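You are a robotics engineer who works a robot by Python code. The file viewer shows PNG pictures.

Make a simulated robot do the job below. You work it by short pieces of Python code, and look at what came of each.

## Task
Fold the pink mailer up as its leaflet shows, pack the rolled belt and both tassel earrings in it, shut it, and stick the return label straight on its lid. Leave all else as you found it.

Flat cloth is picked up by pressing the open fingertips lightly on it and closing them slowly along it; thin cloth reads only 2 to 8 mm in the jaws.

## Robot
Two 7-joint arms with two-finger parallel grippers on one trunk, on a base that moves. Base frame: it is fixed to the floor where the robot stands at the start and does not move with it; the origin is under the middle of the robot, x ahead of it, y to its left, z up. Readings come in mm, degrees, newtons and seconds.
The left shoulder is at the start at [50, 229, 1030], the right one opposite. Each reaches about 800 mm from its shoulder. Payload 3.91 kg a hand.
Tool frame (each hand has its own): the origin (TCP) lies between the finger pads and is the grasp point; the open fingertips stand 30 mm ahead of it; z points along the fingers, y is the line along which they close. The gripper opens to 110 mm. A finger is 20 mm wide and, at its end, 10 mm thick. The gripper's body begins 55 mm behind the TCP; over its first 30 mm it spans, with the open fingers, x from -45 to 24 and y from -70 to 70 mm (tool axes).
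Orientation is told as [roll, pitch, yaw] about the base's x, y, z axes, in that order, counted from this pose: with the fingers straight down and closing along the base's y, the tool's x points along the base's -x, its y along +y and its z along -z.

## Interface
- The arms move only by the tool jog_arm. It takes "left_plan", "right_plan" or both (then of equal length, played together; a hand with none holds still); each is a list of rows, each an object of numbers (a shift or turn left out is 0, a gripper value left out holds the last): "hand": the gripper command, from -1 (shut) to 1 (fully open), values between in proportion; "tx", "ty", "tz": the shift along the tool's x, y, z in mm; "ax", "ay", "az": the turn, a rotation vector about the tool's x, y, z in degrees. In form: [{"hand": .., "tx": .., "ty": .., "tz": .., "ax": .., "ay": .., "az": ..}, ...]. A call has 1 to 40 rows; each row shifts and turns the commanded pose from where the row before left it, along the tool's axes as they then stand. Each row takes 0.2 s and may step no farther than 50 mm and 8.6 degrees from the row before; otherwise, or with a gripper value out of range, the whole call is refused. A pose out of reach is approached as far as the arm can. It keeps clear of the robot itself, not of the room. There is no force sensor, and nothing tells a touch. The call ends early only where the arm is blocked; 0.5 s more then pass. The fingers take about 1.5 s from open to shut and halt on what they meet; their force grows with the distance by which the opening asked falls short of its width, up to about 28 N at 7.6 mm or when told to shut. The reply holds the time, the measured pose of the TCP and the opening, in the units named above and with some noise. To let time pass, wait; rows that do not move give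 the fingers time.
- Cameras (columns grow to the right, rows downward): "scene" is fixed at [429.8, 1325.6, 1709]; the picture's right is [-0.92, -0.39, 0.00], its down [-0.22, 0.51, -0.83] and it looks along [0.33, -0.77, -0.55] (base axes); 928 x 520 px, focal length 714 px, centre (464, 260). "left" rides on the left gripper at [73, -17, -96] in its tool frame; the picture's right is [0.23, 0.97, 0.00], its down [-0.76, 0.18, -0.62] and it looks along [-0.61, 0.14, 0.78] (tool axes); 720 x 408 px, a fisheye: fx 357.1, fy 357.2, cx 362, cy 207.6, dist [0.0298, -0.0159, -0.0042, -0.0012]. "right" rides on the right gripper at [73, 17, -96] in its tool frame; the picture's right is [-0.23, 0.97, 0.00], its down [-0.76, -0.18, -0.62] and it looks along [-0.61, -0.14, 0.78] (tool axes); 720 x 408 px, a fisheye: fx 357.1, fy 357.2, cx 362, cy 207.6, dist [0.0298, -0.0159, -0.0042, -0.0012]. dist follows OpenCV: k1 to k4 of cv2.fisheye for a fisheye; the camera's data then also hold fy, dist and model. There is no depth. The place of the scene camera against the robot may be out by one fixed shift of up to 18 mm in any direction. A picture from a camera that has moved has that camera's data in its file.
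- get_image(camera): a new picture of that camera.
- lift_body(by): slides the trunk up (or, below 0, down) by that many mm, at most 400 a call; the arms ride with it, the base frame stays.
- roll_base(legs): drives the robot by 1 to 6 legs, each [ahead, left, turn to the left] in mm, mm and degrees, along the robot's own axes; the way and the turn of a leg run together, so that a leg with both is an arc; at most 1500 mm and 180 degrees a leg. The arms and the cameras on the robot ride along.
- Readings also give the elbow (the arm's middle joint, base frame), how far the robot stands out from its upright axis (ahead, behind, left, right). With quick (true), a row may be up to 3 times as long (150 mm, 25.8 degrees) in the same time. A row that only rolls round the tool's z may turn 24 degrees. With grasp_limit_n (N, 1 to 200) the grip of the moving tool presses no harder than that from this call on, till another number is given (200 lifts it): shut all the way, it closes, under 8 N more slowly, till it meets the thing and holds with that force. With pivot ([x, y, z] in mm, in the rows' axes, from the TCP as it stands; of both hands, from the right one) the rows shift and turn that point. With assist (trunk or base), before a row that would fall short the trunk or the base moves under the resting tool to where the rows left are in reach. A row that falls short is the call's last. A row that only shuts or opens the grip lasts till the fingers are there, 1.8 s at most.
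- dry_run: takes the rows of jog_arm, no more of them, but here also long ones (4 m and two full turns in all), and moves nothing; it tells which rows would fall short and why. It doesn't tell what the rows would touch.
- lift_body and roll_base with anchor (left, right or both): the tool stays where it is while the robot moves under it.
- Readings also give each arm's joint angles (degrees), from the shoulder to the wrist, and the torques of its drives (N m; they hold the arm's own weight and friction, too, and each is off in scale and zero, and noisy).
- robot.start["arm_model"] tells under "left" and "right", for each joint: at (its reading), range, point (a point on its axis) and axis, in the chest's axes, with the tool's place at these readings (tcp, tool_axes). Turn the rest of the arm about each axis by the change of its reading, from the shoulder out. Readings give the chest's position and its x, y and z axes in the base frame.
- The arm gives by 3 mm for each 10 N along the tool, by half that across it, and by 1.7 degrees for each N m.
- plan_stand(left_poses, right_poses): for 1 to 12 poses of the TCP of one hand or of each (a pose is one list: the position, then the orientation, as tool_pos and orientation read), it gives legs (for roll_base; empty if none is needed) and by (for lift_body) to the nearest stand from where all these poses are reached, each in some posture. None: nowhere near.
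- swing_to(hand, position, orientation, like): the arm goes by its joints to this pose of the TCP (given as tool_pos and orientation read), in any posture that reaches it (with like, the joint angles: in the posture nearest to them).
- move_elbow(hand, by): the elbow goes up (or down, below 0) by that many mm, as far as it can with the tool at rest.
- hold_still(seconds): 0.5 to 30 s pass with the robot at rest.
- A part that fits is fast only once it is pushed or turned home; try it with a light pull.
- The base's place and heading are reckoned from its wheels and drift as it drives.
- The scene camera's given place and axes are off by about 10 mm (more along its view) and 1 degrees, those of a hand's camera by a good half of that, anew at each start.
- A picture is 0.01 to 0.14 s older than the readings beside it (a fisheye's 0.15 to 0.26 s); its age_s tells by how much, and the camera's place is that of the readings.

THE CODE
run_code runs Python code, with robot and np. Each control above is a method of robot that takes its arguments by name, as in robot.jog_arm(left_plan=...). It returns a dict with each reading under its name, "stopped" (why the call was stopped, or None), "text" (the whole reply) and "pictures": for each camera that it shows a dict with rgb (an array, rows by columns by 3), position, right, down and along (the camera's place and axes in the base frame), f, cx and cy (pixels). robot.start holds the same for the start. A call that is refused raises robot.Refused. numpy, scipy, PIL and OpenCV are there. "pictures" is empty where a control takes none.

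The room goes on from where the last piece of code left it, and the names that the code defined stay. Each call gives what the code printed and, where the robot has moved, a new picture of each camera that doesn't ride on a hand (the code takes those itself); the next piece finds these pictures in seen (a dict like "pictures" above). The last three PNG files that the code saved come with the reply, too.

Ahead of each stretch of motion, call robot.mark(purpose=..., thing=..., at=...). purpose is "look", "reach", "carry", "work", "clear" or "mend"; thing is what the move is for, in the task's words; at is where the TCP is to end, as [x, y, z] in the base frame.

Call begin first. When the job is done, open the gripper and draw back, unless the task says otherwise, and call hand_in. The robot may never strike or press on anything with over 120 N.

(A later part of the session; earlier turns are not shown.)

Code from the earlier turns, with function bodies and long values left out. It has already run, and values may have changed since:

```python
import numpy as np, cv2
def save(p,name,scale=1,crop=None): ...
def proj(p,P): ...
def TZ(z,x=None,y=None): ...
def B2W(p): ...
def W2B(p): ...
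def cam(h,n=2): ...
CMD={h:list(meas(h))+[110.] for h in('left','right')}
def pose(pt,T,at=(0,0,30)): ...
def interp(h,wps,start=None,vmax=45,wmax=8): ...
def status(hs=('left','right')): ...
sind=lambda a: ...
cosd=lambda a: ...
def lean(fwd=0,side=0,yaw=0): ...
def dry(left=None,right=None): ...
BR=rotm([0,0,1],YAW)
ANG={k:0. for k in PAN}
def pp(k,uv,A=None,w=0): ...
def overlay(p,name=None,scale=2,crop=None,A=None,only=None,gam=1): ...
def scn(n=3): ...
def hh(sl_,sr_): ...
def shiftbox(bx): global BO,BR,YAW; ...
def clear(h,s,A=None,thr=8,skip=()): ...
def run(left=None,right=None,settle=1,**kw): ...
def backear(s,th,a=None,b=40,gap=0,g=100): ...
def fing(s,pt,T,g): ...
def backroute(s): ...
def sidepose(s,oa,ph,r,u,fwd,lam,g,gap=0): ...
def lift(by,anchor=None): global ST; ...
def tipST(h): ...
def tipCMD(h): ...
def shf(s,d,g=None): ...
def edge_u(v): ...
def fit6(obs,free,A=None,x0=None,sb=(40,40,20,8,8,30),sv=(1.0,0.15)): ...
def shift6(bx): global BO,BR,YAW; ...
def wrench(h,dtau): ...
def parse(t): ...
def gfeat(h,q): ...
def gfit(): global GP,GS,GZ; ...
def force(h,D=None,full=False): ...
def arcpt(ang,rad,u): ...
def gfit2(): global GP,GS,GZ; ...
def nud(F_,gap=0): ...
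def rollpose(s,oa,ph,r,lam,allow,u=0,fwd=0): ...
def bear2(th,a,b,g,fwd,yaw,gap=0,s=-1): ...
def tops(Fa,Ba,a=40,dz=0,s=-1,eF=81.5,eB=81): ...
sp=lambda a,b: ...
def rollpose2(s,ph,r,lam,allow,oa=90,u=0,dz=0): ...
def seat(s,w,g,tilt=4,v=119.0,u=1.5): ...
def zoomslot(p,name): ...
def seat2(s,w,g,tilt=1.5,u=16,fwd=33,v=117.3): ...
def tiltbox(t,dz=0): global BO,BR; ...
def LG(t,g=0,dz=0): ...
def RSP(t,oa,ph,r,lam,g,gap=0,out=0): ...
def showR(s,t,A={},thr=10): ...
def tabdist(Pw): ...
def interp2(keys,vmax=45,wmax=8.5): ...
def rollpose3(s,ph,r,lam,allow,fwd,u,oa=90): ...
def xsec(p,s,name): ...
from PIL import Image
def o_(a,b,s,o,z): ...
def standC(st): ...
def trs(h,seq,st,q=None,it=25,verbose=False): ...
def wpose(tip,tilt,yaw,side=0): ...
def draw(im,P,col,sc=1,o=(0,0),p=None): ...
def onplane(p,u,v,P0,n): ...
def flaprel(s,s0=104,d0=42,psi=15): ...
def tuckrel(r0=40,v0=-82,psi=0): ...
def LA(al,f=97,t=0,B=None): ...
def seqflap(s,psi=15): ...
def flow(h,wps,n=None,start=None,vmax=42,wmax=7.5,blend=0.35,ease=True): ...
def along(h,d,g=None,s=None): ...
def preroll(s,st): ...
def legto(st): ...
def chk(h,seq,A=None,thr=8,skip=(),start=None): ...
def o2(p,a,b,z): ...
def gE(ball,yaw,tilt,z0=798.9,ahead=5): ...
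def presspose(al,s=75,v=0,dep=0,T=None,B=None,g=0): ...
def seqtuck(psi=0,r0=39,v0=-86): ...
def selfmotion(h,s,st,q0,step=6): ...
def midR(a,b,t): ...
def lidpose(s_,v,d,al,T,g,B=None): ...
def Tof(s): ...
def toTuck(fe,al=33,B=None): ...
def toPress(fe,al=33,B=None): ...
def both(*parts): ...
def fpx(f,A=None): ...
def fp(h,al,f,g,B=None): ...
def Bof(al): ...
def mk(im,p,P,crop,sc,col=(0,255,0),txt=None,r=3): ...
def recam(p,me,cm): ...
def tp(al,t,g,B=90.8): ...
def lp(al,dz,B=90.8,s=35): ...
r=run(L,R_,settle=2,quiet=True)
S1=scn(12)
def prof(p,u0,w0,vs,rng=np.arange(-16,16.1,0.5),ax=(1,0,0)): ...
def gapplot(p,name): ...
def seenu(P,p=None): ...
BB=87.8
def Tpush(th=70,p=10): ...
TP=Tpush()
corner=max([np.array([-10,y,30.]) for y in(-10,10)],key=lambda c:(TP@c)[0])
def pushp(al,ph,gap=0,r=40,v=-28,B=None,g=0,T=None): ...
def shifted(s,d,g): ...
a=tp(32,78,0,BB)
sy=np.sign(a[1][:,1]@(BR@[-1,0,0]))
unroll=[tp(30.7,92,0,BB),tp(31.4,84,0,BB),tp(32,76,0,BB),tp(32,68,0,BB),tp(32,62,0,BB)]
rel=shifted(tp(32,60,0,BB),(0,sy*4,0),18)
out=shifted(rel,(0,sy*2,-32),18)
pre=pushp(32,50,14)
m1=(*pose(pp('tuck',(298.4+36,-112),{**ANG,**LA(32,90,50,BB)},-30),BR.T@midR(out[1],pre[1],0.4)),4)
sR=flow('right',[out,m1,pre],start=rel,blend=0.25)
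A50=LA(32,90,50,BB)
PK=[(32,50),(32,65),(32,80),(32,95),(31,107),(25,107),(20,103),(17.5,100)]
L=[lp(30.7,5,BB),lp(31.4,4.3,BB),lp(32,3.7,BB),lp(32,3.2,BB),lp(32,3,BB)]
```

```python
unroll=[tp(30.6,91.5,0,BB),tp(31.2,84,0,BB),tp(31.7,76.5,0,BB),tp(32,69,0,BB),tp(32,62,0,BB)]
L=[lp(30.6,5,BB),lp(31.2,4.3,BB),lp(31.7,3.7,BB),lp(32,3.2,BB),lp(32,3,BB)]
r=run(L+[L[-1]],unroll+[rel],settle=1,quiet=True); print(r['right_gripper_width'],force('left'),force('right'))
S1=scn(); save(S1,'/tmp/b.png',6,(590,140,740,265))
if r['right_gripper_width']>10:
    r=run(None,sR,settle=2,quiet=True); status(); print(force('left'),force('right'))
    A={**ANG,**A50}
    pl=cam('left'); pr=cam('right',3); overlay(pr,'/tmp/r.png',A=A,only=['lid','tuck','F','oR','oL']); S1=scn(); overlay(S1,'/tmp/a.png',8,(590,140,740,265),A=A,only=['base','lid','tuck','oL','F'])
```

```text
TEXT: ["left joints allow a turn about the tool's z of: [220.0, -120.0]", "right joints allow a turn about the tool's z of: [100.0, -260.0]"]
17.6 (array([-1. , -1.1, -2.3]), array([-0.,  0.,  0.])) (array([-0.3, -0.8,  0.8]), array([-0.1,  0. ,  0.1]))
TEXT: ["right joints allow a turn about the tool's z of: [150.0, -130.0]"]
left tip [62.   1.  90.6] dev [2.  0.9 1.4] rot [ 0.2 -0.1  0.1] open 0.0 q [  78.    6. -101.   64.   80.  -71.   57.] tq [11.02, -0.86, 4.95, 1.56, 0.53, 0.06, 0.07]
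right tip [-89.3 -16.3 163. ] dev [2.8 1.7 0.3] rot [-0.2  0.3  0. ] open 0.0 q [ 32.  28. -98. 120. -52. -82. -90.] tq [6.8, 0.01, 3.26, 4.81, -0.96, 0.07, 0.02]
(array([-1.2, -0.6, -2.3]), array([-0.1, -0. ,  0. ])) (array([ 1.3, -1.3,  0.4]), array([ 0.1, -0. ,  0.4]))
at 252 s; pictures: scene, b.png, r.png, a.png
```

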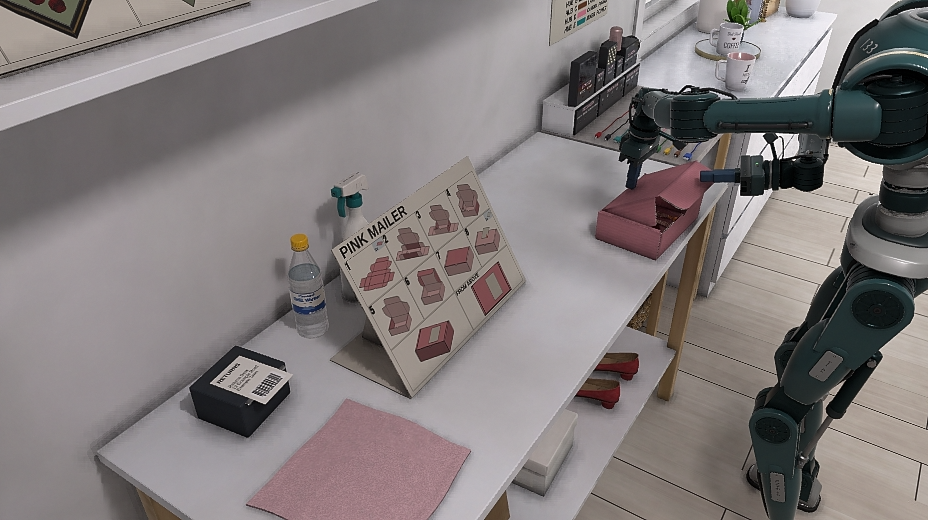

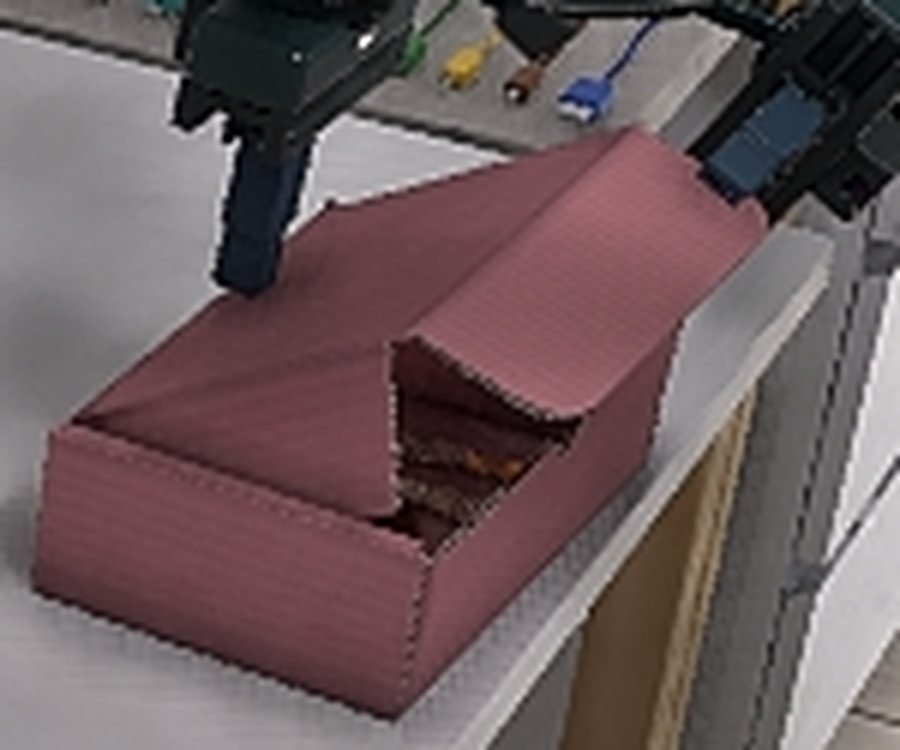

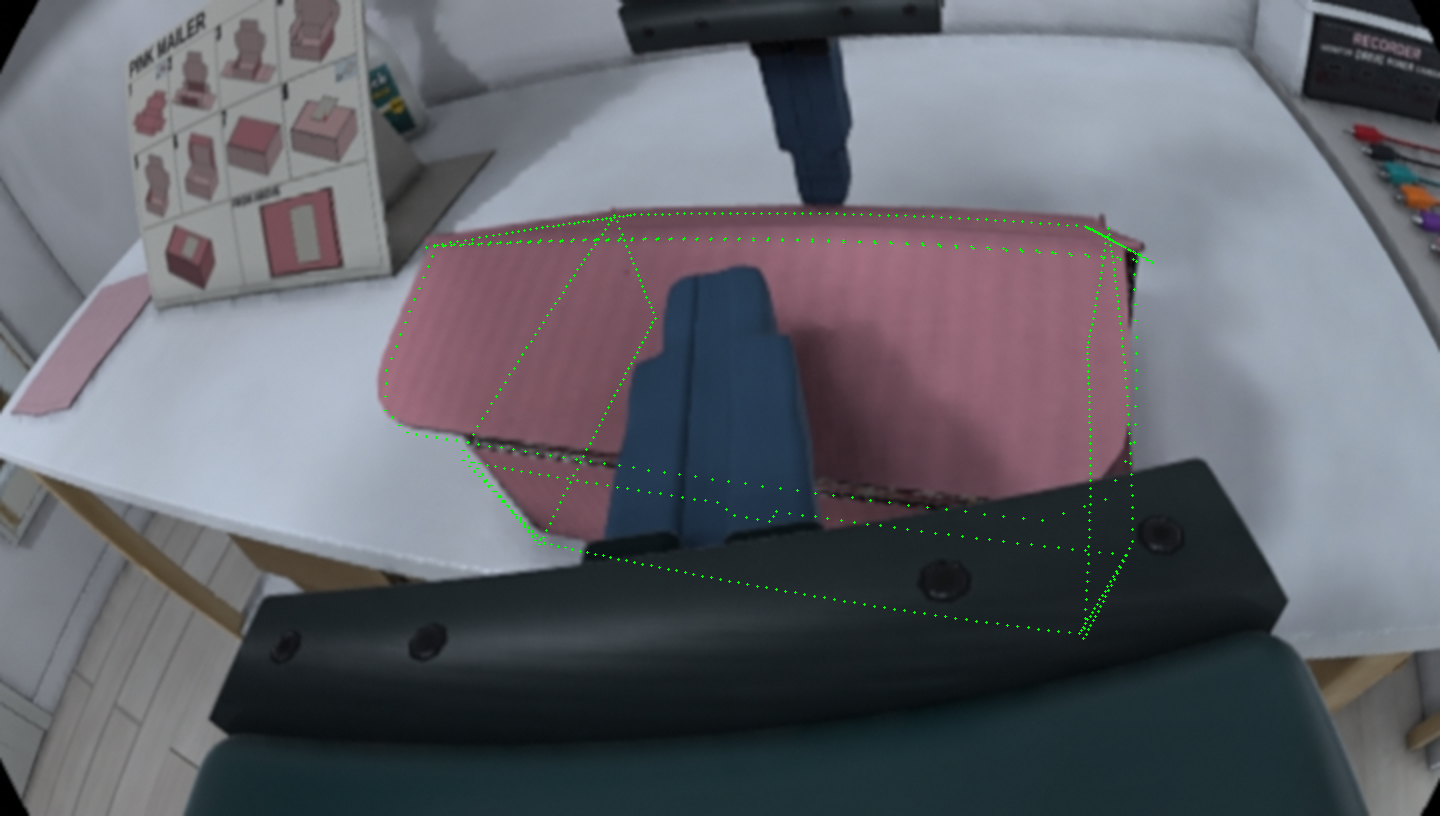

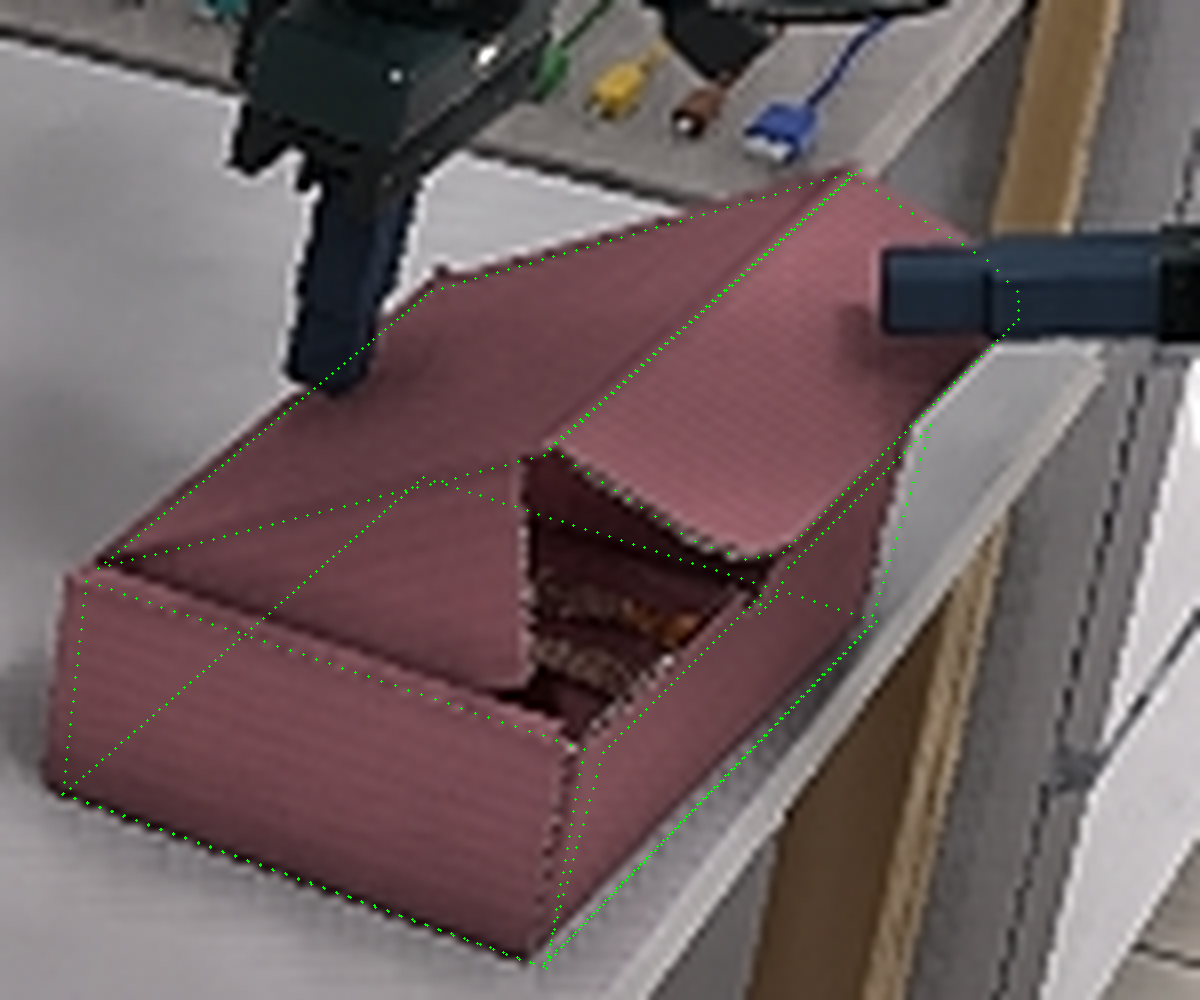

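```python
shiftbox([6.3,0,0]); BB=92.75; ANG.update(LA(32,90,50,BB)); ANG['F']=86
print(np.linalg.norm(lp(32,3,BB)[0]-CMD['left'][0]),np.linalg.norm(pushp(32,50,14)[0]-CMD['right'][0]))
robot.mark(purpose='work',thing="front tuck of the mailer's lid: push it in",at=[float(x) for x in pushp(31,107)[0]])
K=[(32,50,5,3),(32,52,0,3),(32,61,0,3),(32,70,0,3.4),(32,79,0,4),(32,87,0,4.6)]
r=run([lp(a,dz,BB) for a,ph,gp,dz in K],[pushp(a,ph,gp) for a,ph,gp,dz in K],settle=2,quiet=True); status(); print(force('left'),force('right'))
A={**ANG,**LA(32,90,87,BB)}
pl=cam('left'); pr=cam('right',3); overlay(pr,'/tmp/r.png',A=A,only=['lid','tuck','F','oR','oL']); S1=scn(); overlay(S1,'/tmp/a.png',8,(590,140,740,265),A=A,only=['base','lid','tuck','oL','F'])
```

```text
box [ 591.9 -225.6  800.4] -15.0
0.03684403307586339 0.036844033075867616
TEXT: ["left joints allow a turn about the tool's z of: [220.0, -120.0]", "right joints allow a turn about the tool's z of: [200.0, -130.0]"]
left tip [56.4  1.4 90.3] dev [2.6 1.3 2.7] rot [ 0.2 -0.1  0.2] open 0.0 q [  77.    6. -101.   64.   79.  -71.   56.] tq [9.65, -0.75, 4.11, 1.36, 0.54, 0.07, 0.04]
right tip [-79.7 -17.  130. ] dev [-0.2  1.   1.5] rot [-0.1  0.2  0. ] open 0.0 q [ 32.  28. -98. 113. -53. -78. -84.] tq [7.85, -0.19, 4.2, 4.15, -0.81, -0.17, -0.06]
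(array([-0.6, -0.8, -5.8]), array([-0.1,  0. ,  0. ])) (array([4.1, 0.5, 0.2]), array([-0.1,  0.1,  0.1]))
at 254 s; pictures: scene, r.png, a.png
```

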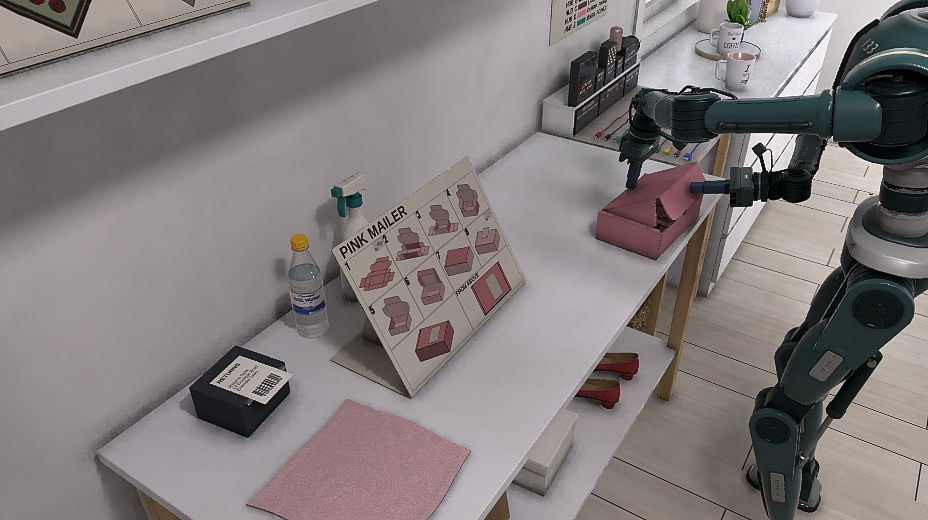

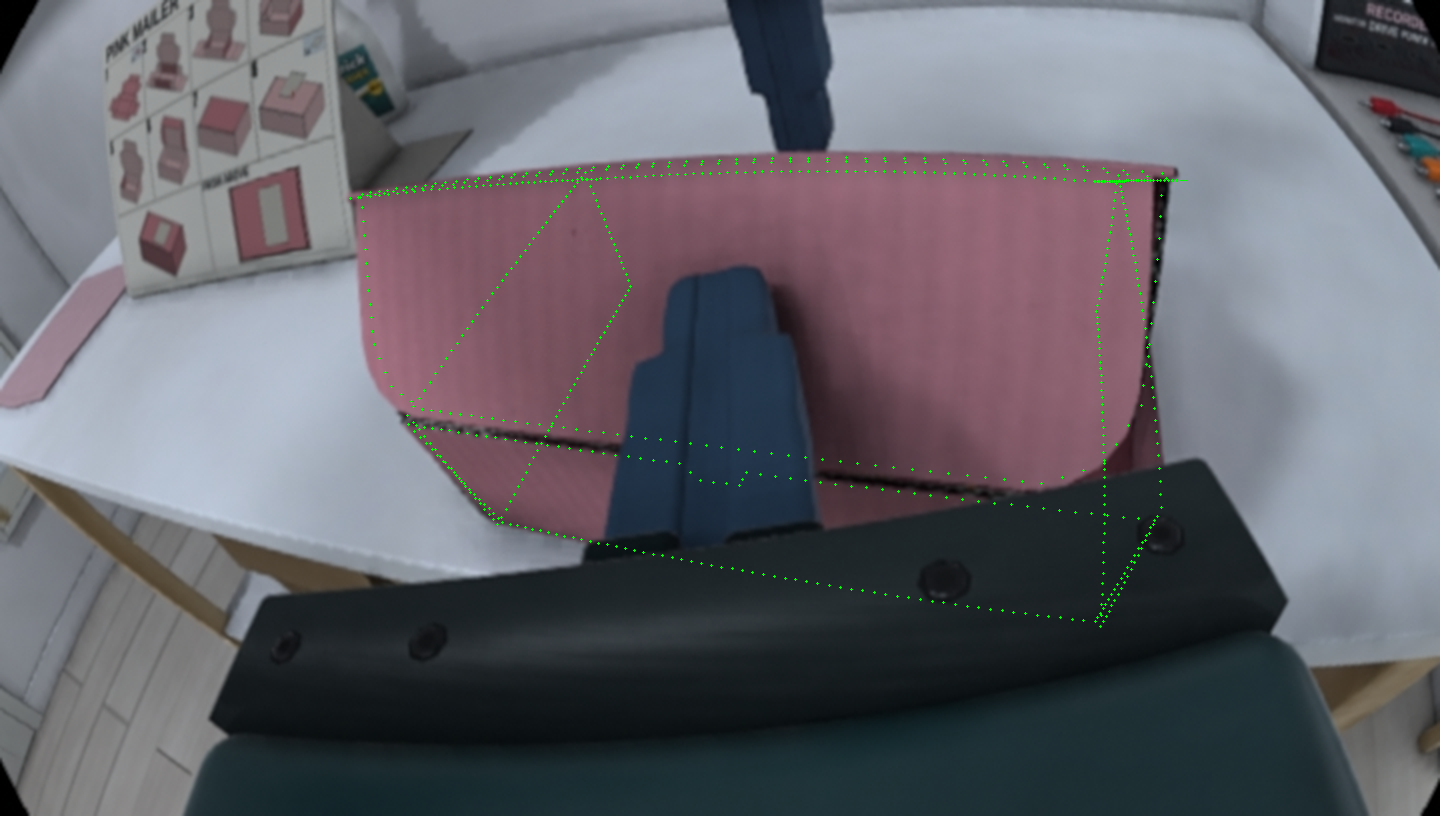

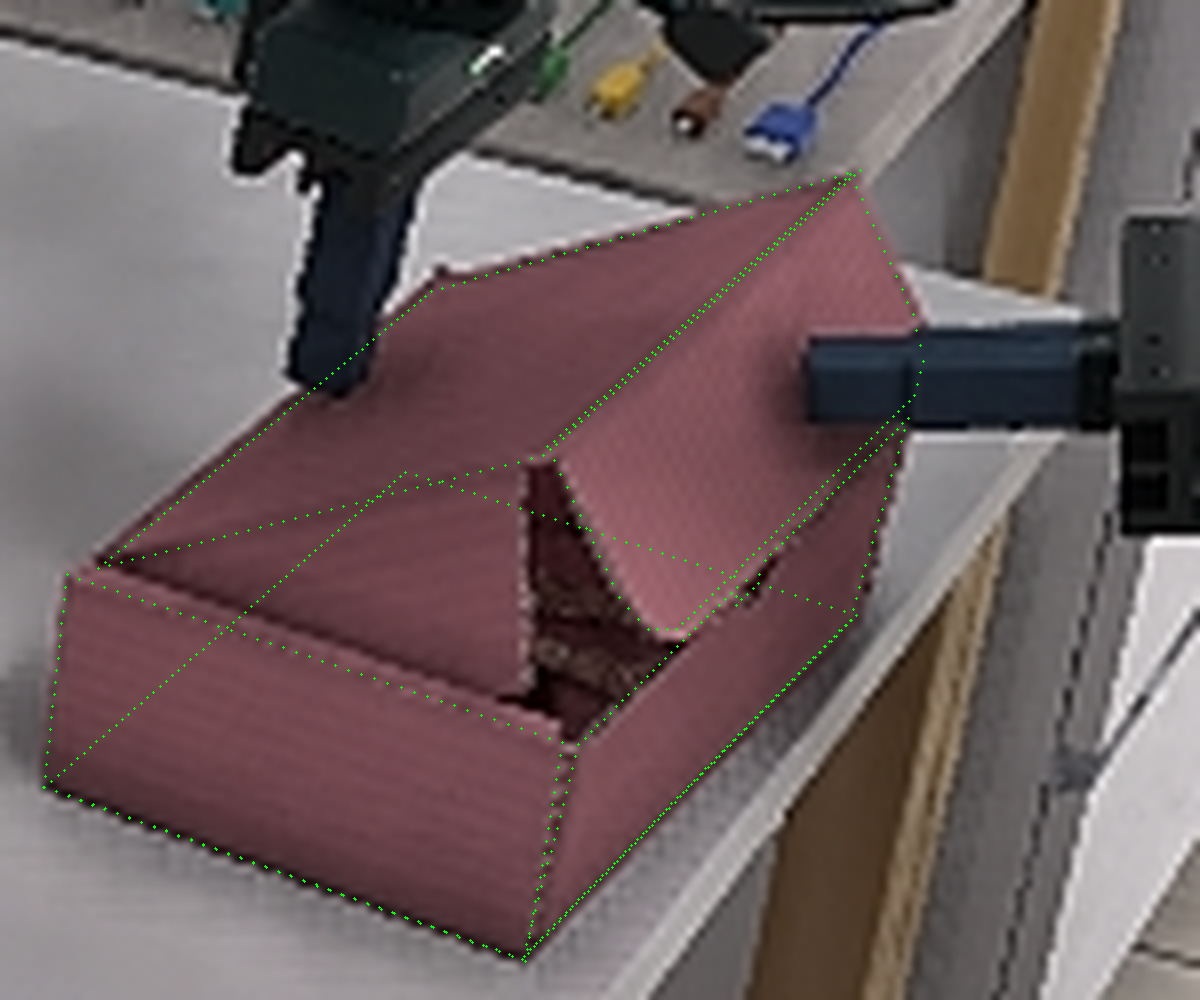

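```python
K=[(32,94,0,5.3),(31.8,101,0,5.9),(31.2,107,0,6.3),(30.3,110,0,6.5)]
r=run([lp(a,dz,BB) for a,ph,gp,dz in K],[pushp(a,ph,gp) for a,ph,gp,dz in K],settle=2,quiet=True); status(); print(force('left'),force('right'))
A={**ANG,**LA(30.3,90,107,BB)}
pr=cam('right',3); overlay(pr,'/tmp/r.png',A=A,only=['lid','tuck','F','oR','oL']); S1=scn(8); overlay(S1,'/tmp/a.png',8,(590,140,740,265),A=A,only=['base','lid','tuck','oL','F']); gapplot(S1,'/tmp/b.png')
for k,uv,w in(('tuck',(364,0),-1.8),('F',(-149,30),0.2)): P=pp(k,uv,A,w); print(k,w,P,seenu(P))
```

```text
TEXT: ["left joints allow a turn about the tool's z of: [220.0, -120.0]", "right joints allow a turn about the tool's z of: [220.0, -130.0]"]
left tip [56.4  0.9 89.6] dev [3.1 0.8 4.7] rot [ 0.1 -0.3  0.2] open 0.0 q [  77.    6. -101.   64.   79.  -71.   57.] tq [7.77, -0.6, 3.33, 1.79, 0.82, -0.05, 0.07]
right tip [-65.6 -17.5 118.7] dev [0.5 0.5 1. ] rot [-0.2  0.3  0.1] open 0.0 q [ 32.  28. -98. 110. -53. -75. -82.] tq [8.08, -0.42, 4.66, 3.57, -0.88, -0.25, -0.07]
(array([-2.3, -0.5, -8.9]), array([-0.2, -0.1,  0. ])) (array([ 5. ,  1.6, -0.8]), array([-0. , -0.1, -0.1]))
tuck -1.8 [-72.2   0.   83.6] -65.74498870312459
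F 0.2 [-80.4  30.   71.8] -80.77575329272895
at 255 s; pictures: scene, r.png, a.png, b.png
```

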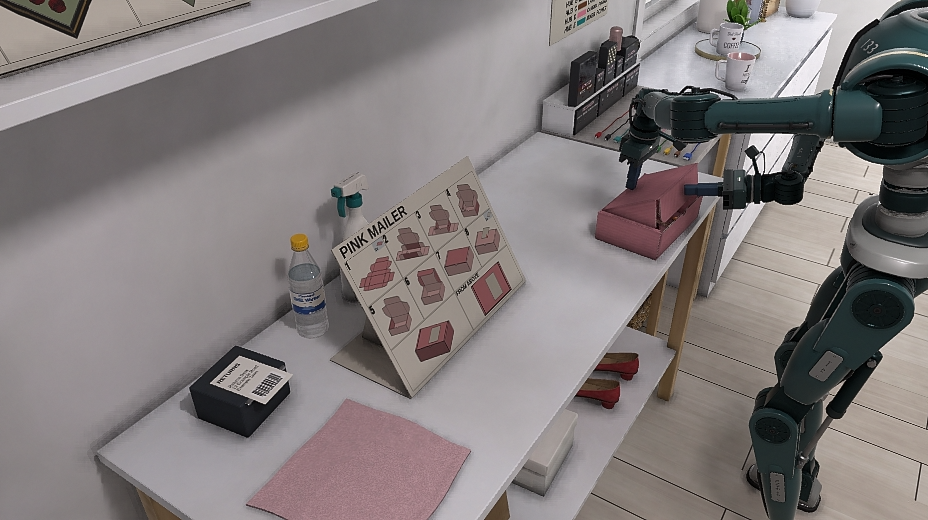

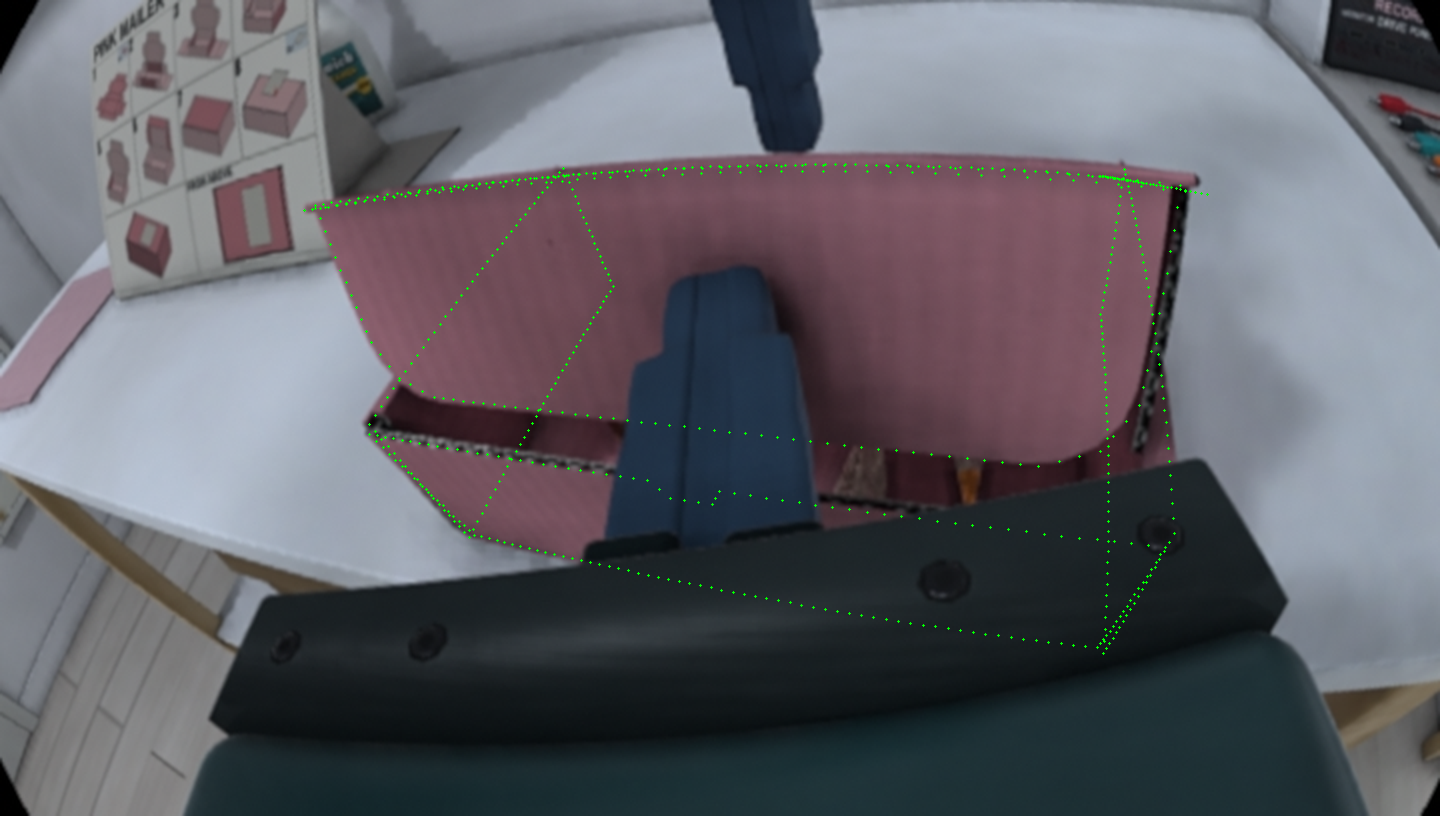

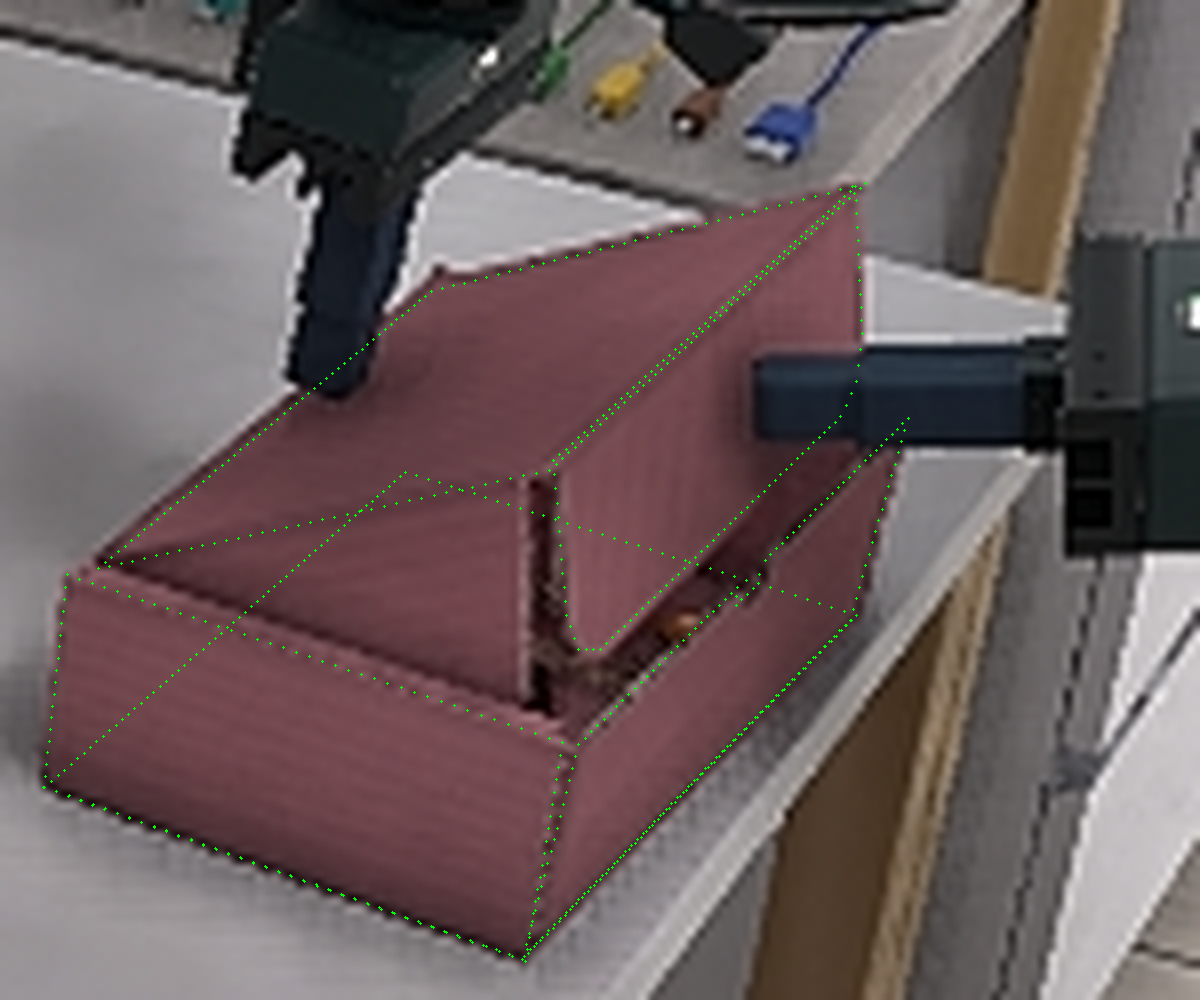

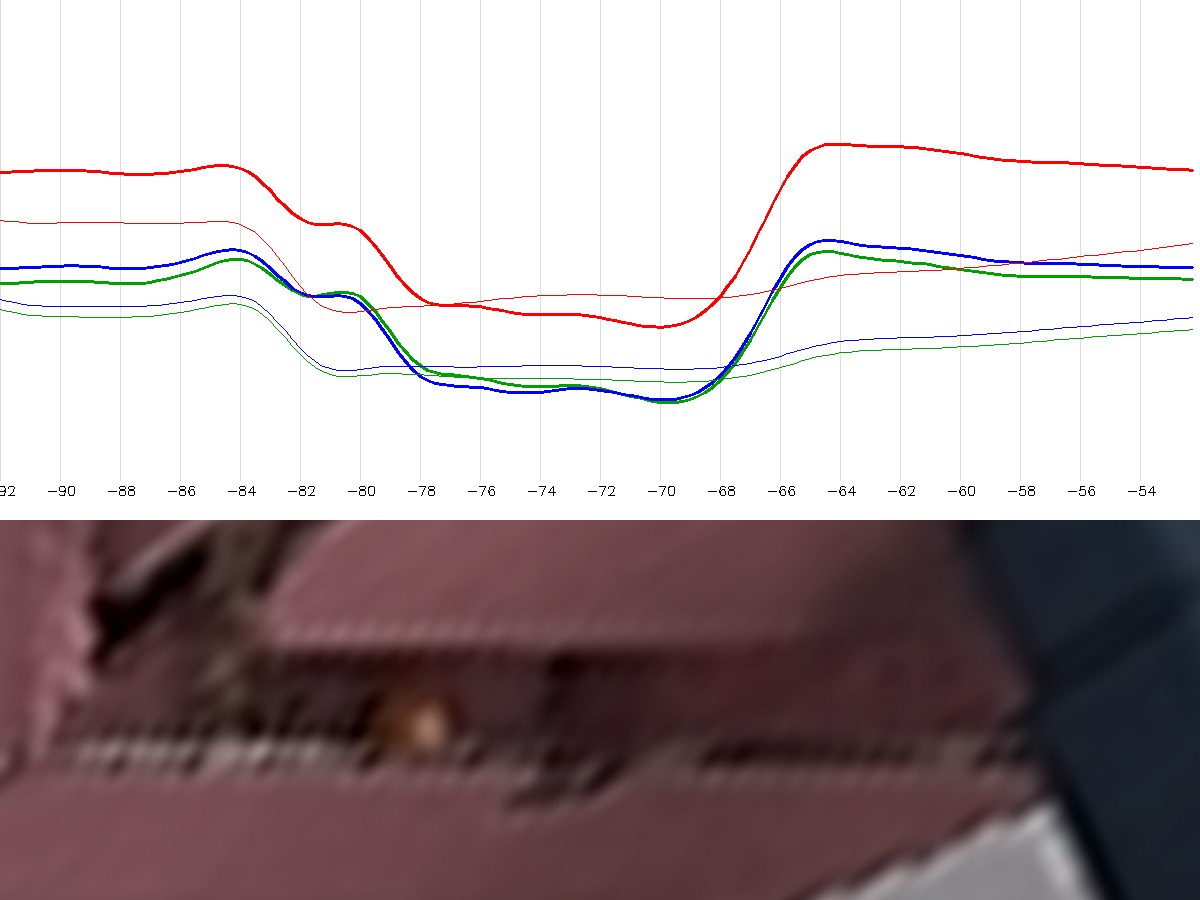

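```python
robot.mark(purpose='work',thing="mailer's lid: lower it with the tuck going inside",at=[float(x) for x in pushp(17.5,104)[0]])
K=[(28.5,110,0,6.7),(26,110,0,7),(23.5,110,0,7),(21,108.5,0,7),(19,106,0,7),(17.5,103.5,0,7)]
r=run([lp(a,dz,BB) for a,ph,gp,dz in K],[pushp(a,ph,gp) for a,ph,gp,dz in K],settle=2,quiet=True); status(); print(force('left'),force('right'))
A={**ANG,**LA(17.5,90,100,BB)}
pr=cam('right',3); overlay(pr,'/tmp/r.png',A=A,only=['lid','tuck','F','oR','oL']); S1=scn(4); save(S1,'/tmp/a.png',8,(590,140,740,265))
```

```text
TEXT: ["left joints allow a turn about the tool's z of: [230.0, -120.0]", "right joints allow a turn about the tool's z of: [240.0, -130.0]"]
left tip [54.2  1.3 82.6] dev [4.3 1.2 5.3] rot [ 0.1 -0.3  0.2] open 0.0 q [  77.    6. -101.   64.   79.  -70.   57.] tq [6.23, -1.36, 2.58, 1.57, 0.89, -0.03, 0.06]
right tip [-74.7 -17.3  87. ] dev [0.6 0.7 0.4] rot [-0.2  0.2  0.1] open 0.0 q [  31.   26. -100.  104.  -56.  -75.  -77.] tq [8.42, -1.0, 5.22, 3.46, -1.03, -0.36, -0.08]
(array([ -1. ,  -2.2, -12.9]), array([0.1, 0.1, 0. ])) (array([ 6.4,  2.8, -0.7]), array([-0. , -0.2, -0.2]))
at 257 s; pictures: scene, r.png, a.png
```

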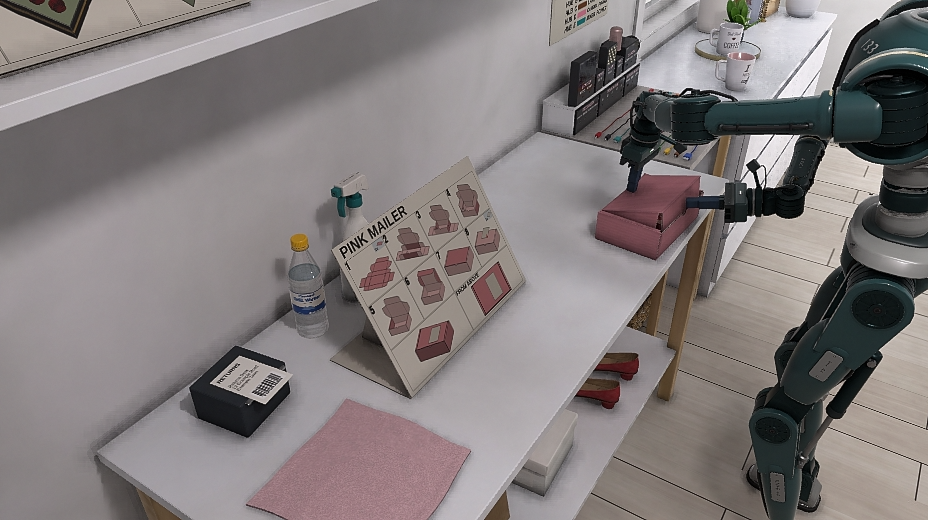

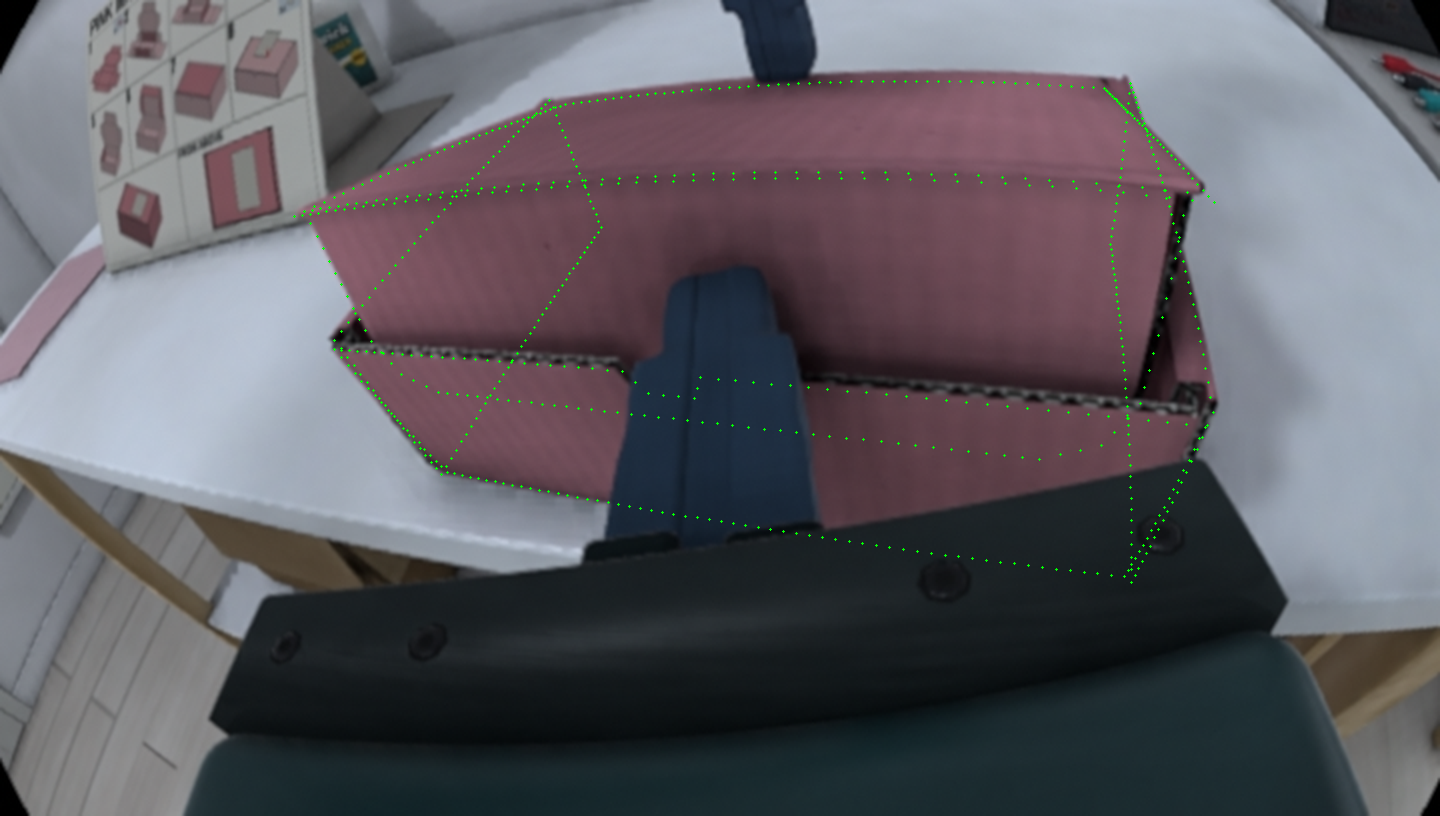

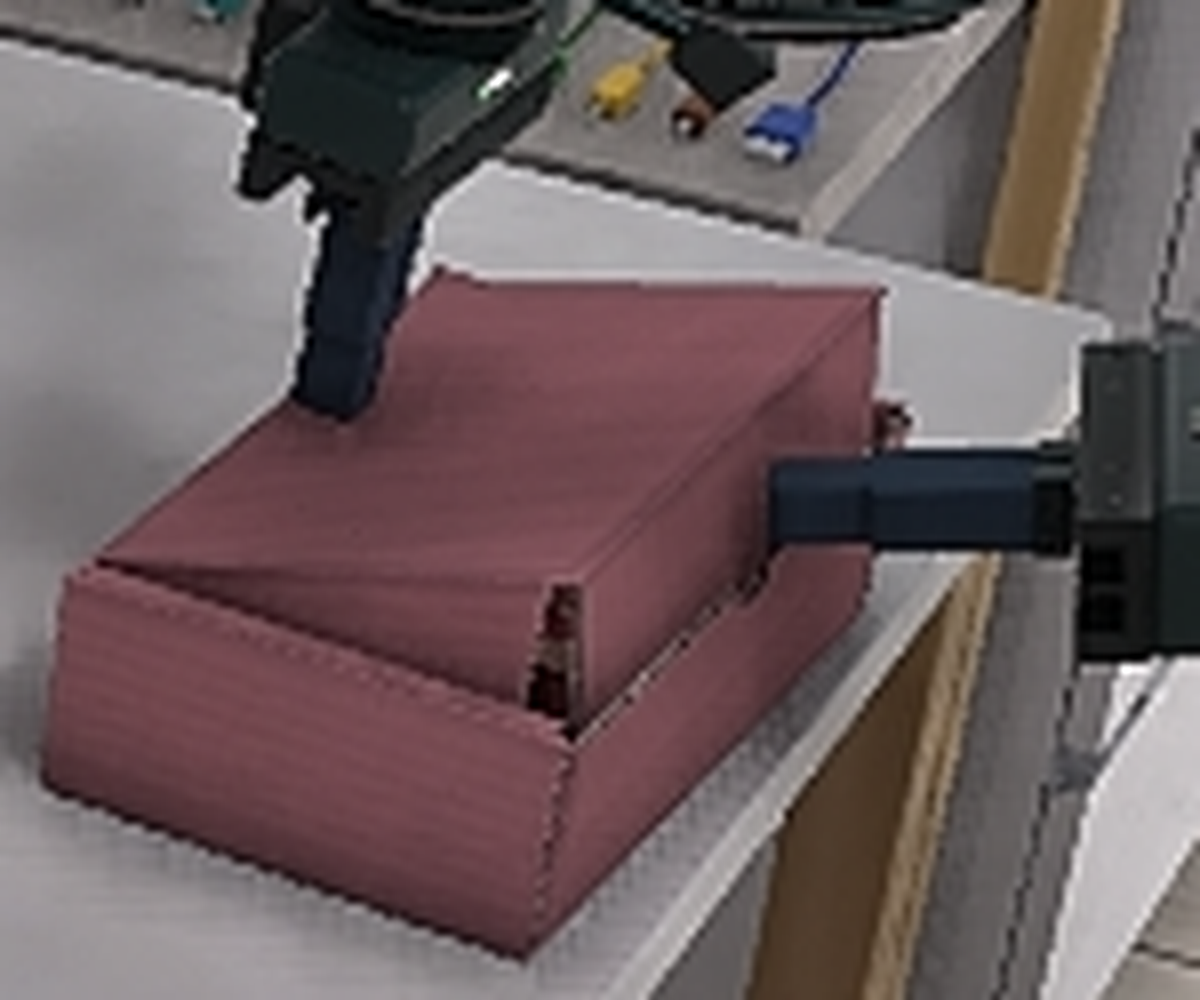

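```python
rb=(CMD['right'][0]+BR@[-42,-14,14],CMD['right'][1],0)
robot.mark(purpose='work',thing="mailer's lid: press it shut",at=[float(x) for x in lp(0,7,BB)[0]])
R_=interp('right',[(CMD['right'][0]+BR@[-7,0,0],CMD['right'][1],0,1),(*rb,3)])
L=[lp(17.5,7,BB),lp(16,7,BB),lp(13,7,BB),lp(10,7,BB),lp(7,7,BB),lp(4,7,BB),lp(2,7,BB)]
r=run(L,R_,settle=2,quiet=True); status(); print(force('left'),force('right'))
A={**ANG,**LA(2,90,90,BB)}
pr=cam('right',3); overlay(pr,'/tmp/r.png',A=A,only=['lid','F','oR','oL']); S1=scn(4); save(S1,'/tmp/a.png',8,(590,140,740,265))
```

```text
TEXT: ["left joints allow a turn about the tool's z of: [230.0, -120.0]", "right joints allow a turn about the tool's z of: [120.0, -120.0]"]
left tip [51.7  0.6 74.2] dev [3.6 0.6 6.1] rot [-0.  -0.4  0.1] open 0.0 q [  76.    6. -102.   64.   78.  -69.   57.] tq [6.54, -0.61, 2.34, 1.73, 0.89, -0.44, 0.06]
right tip [-115.   -32.1  101.7] dev [ 2.3 -0.1  1. ] rot [-0.2  0.2  0. ] open 0.0 q [  27.   29. -102.  111.  -60.  -80.  -80.] tq [5.57, -0.59, 2.7, 4.99, -0.95, -0.16, -0.02]
(array([ -2.9,  -0.3, -11. ]), array([-0.,  0.,  0.])) (array([0.2, 0.2, 0.6]), array([-0., -0., -0.]))
at 259 s; pictures: scene, r.png, a.png
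```

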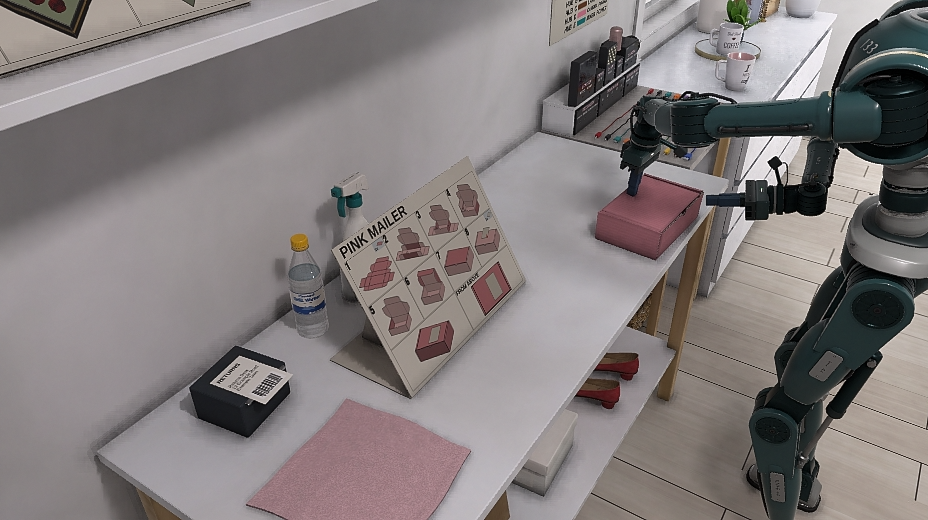

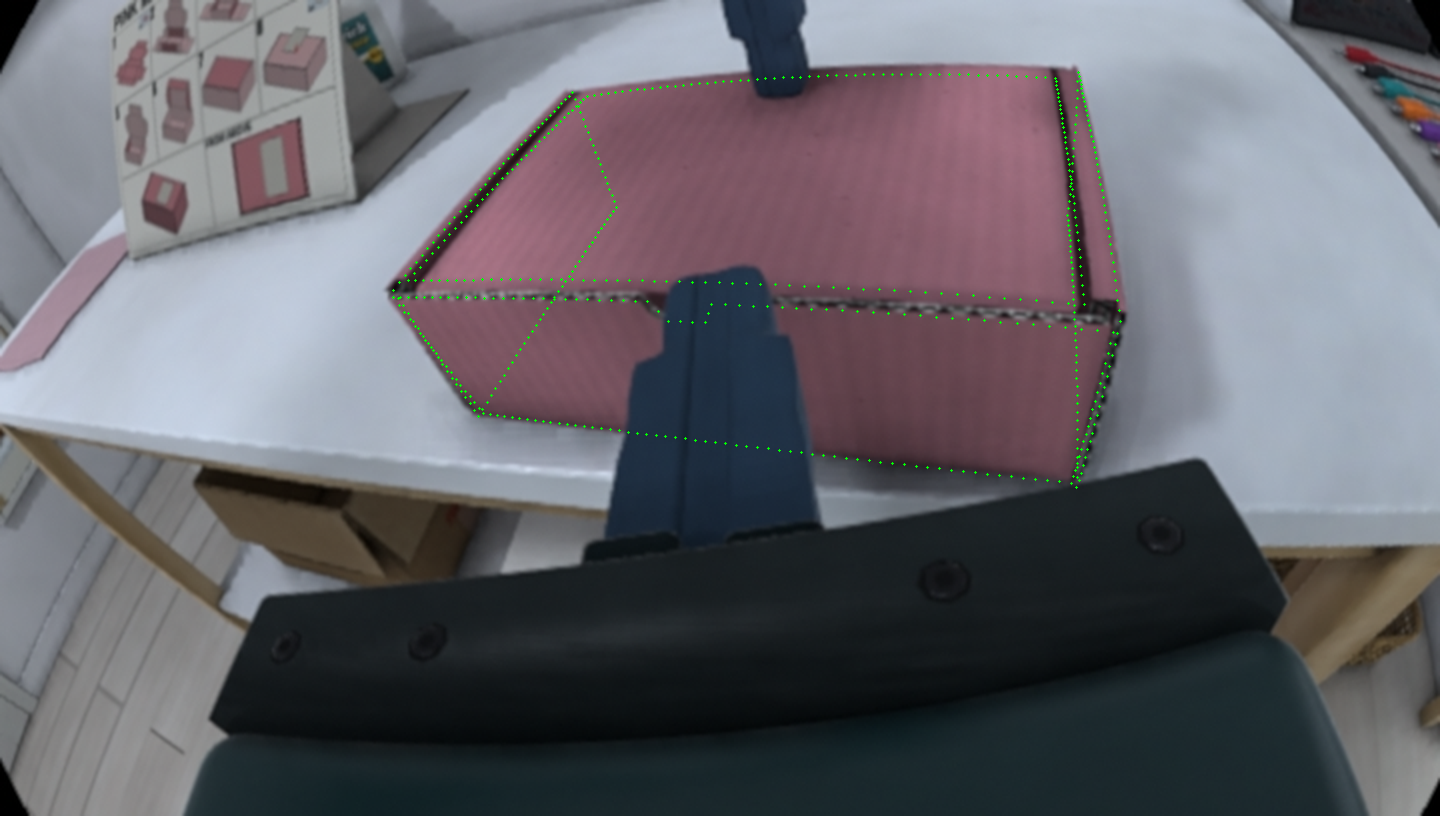

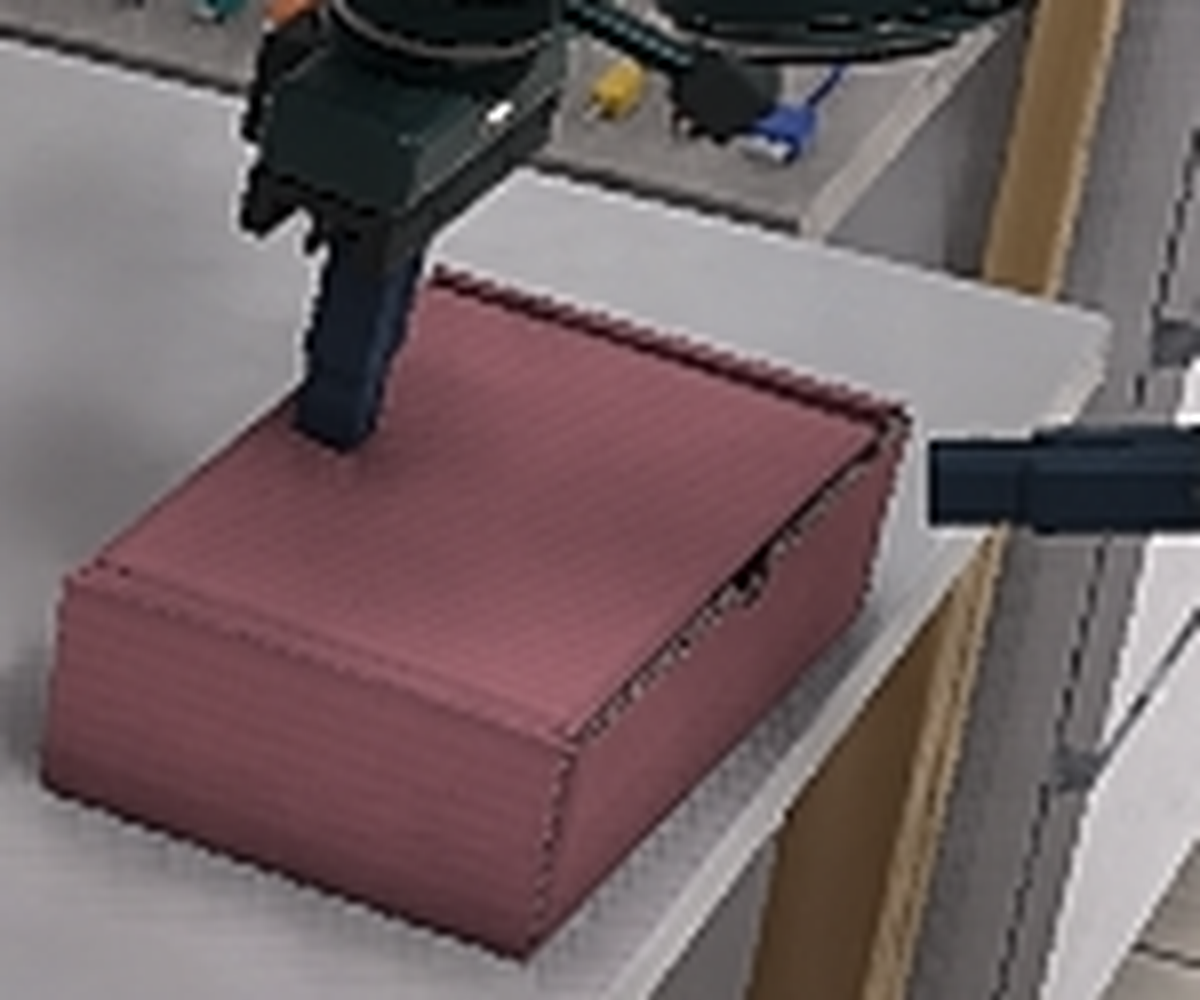

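```python
PRs=pr
up_=(*pose((35,10,150),lean(8)),0)
robot.mark(purpose='clear',thing='shut mailer',at=[float(x) for x in up_[0]])
L=[lp(2,1,BB),lp(2,-12,BB)]+flow('left',[up_],start=lp(2,-12,BB),ease=False)
r=run(L,None,settle=2,quiet=True); status()
pr=cam('right',3); pl=cam('left',3); ANG.update(LA(0,90,90,BB)); overlay(pl,'/tmp/l.png',only=['lid','F','oR','oL'])
Image.fromarray(np.vstack([np.array(Image.fromarray(p_['rgb']).crop((180,20,580,180)).resize((1400,560),Image.BICUBIC)) for p_ in(PRs,pr)])).save('/tmp/r.png')
S1=scn(8); save(S1,'/tmp/a.png',10,(180,335,305,445))
```

```text
TEXT: ["left joints allow a turn about the tool's z of: [230.0, -110.0]"]
left tip [ 36.9  10.9 147.7] dev [ 1.9  0.8 -2.3] rot [ 0.1 -0.1  0. ] open 0.0 q [  84.   13. -100.   80.   78.  -75.   65.] tq [12.66, -0.07, 6.47, 0.54, 0.03, 0.03, 0.04]
right tip [-114.6  -31.9  101.9] dev [2.7 0.1 1.3] rot [-0.2  0.2  0. ] open 0.0 q [  27.   29. -102.  112.  -60.  -80.  -80.] tq [5.41, -0.66, 2.74, 4.84, -0.97, -0.18, -0.02]
at 261 s; pictures: scene, l.png, r.png, a.png
```

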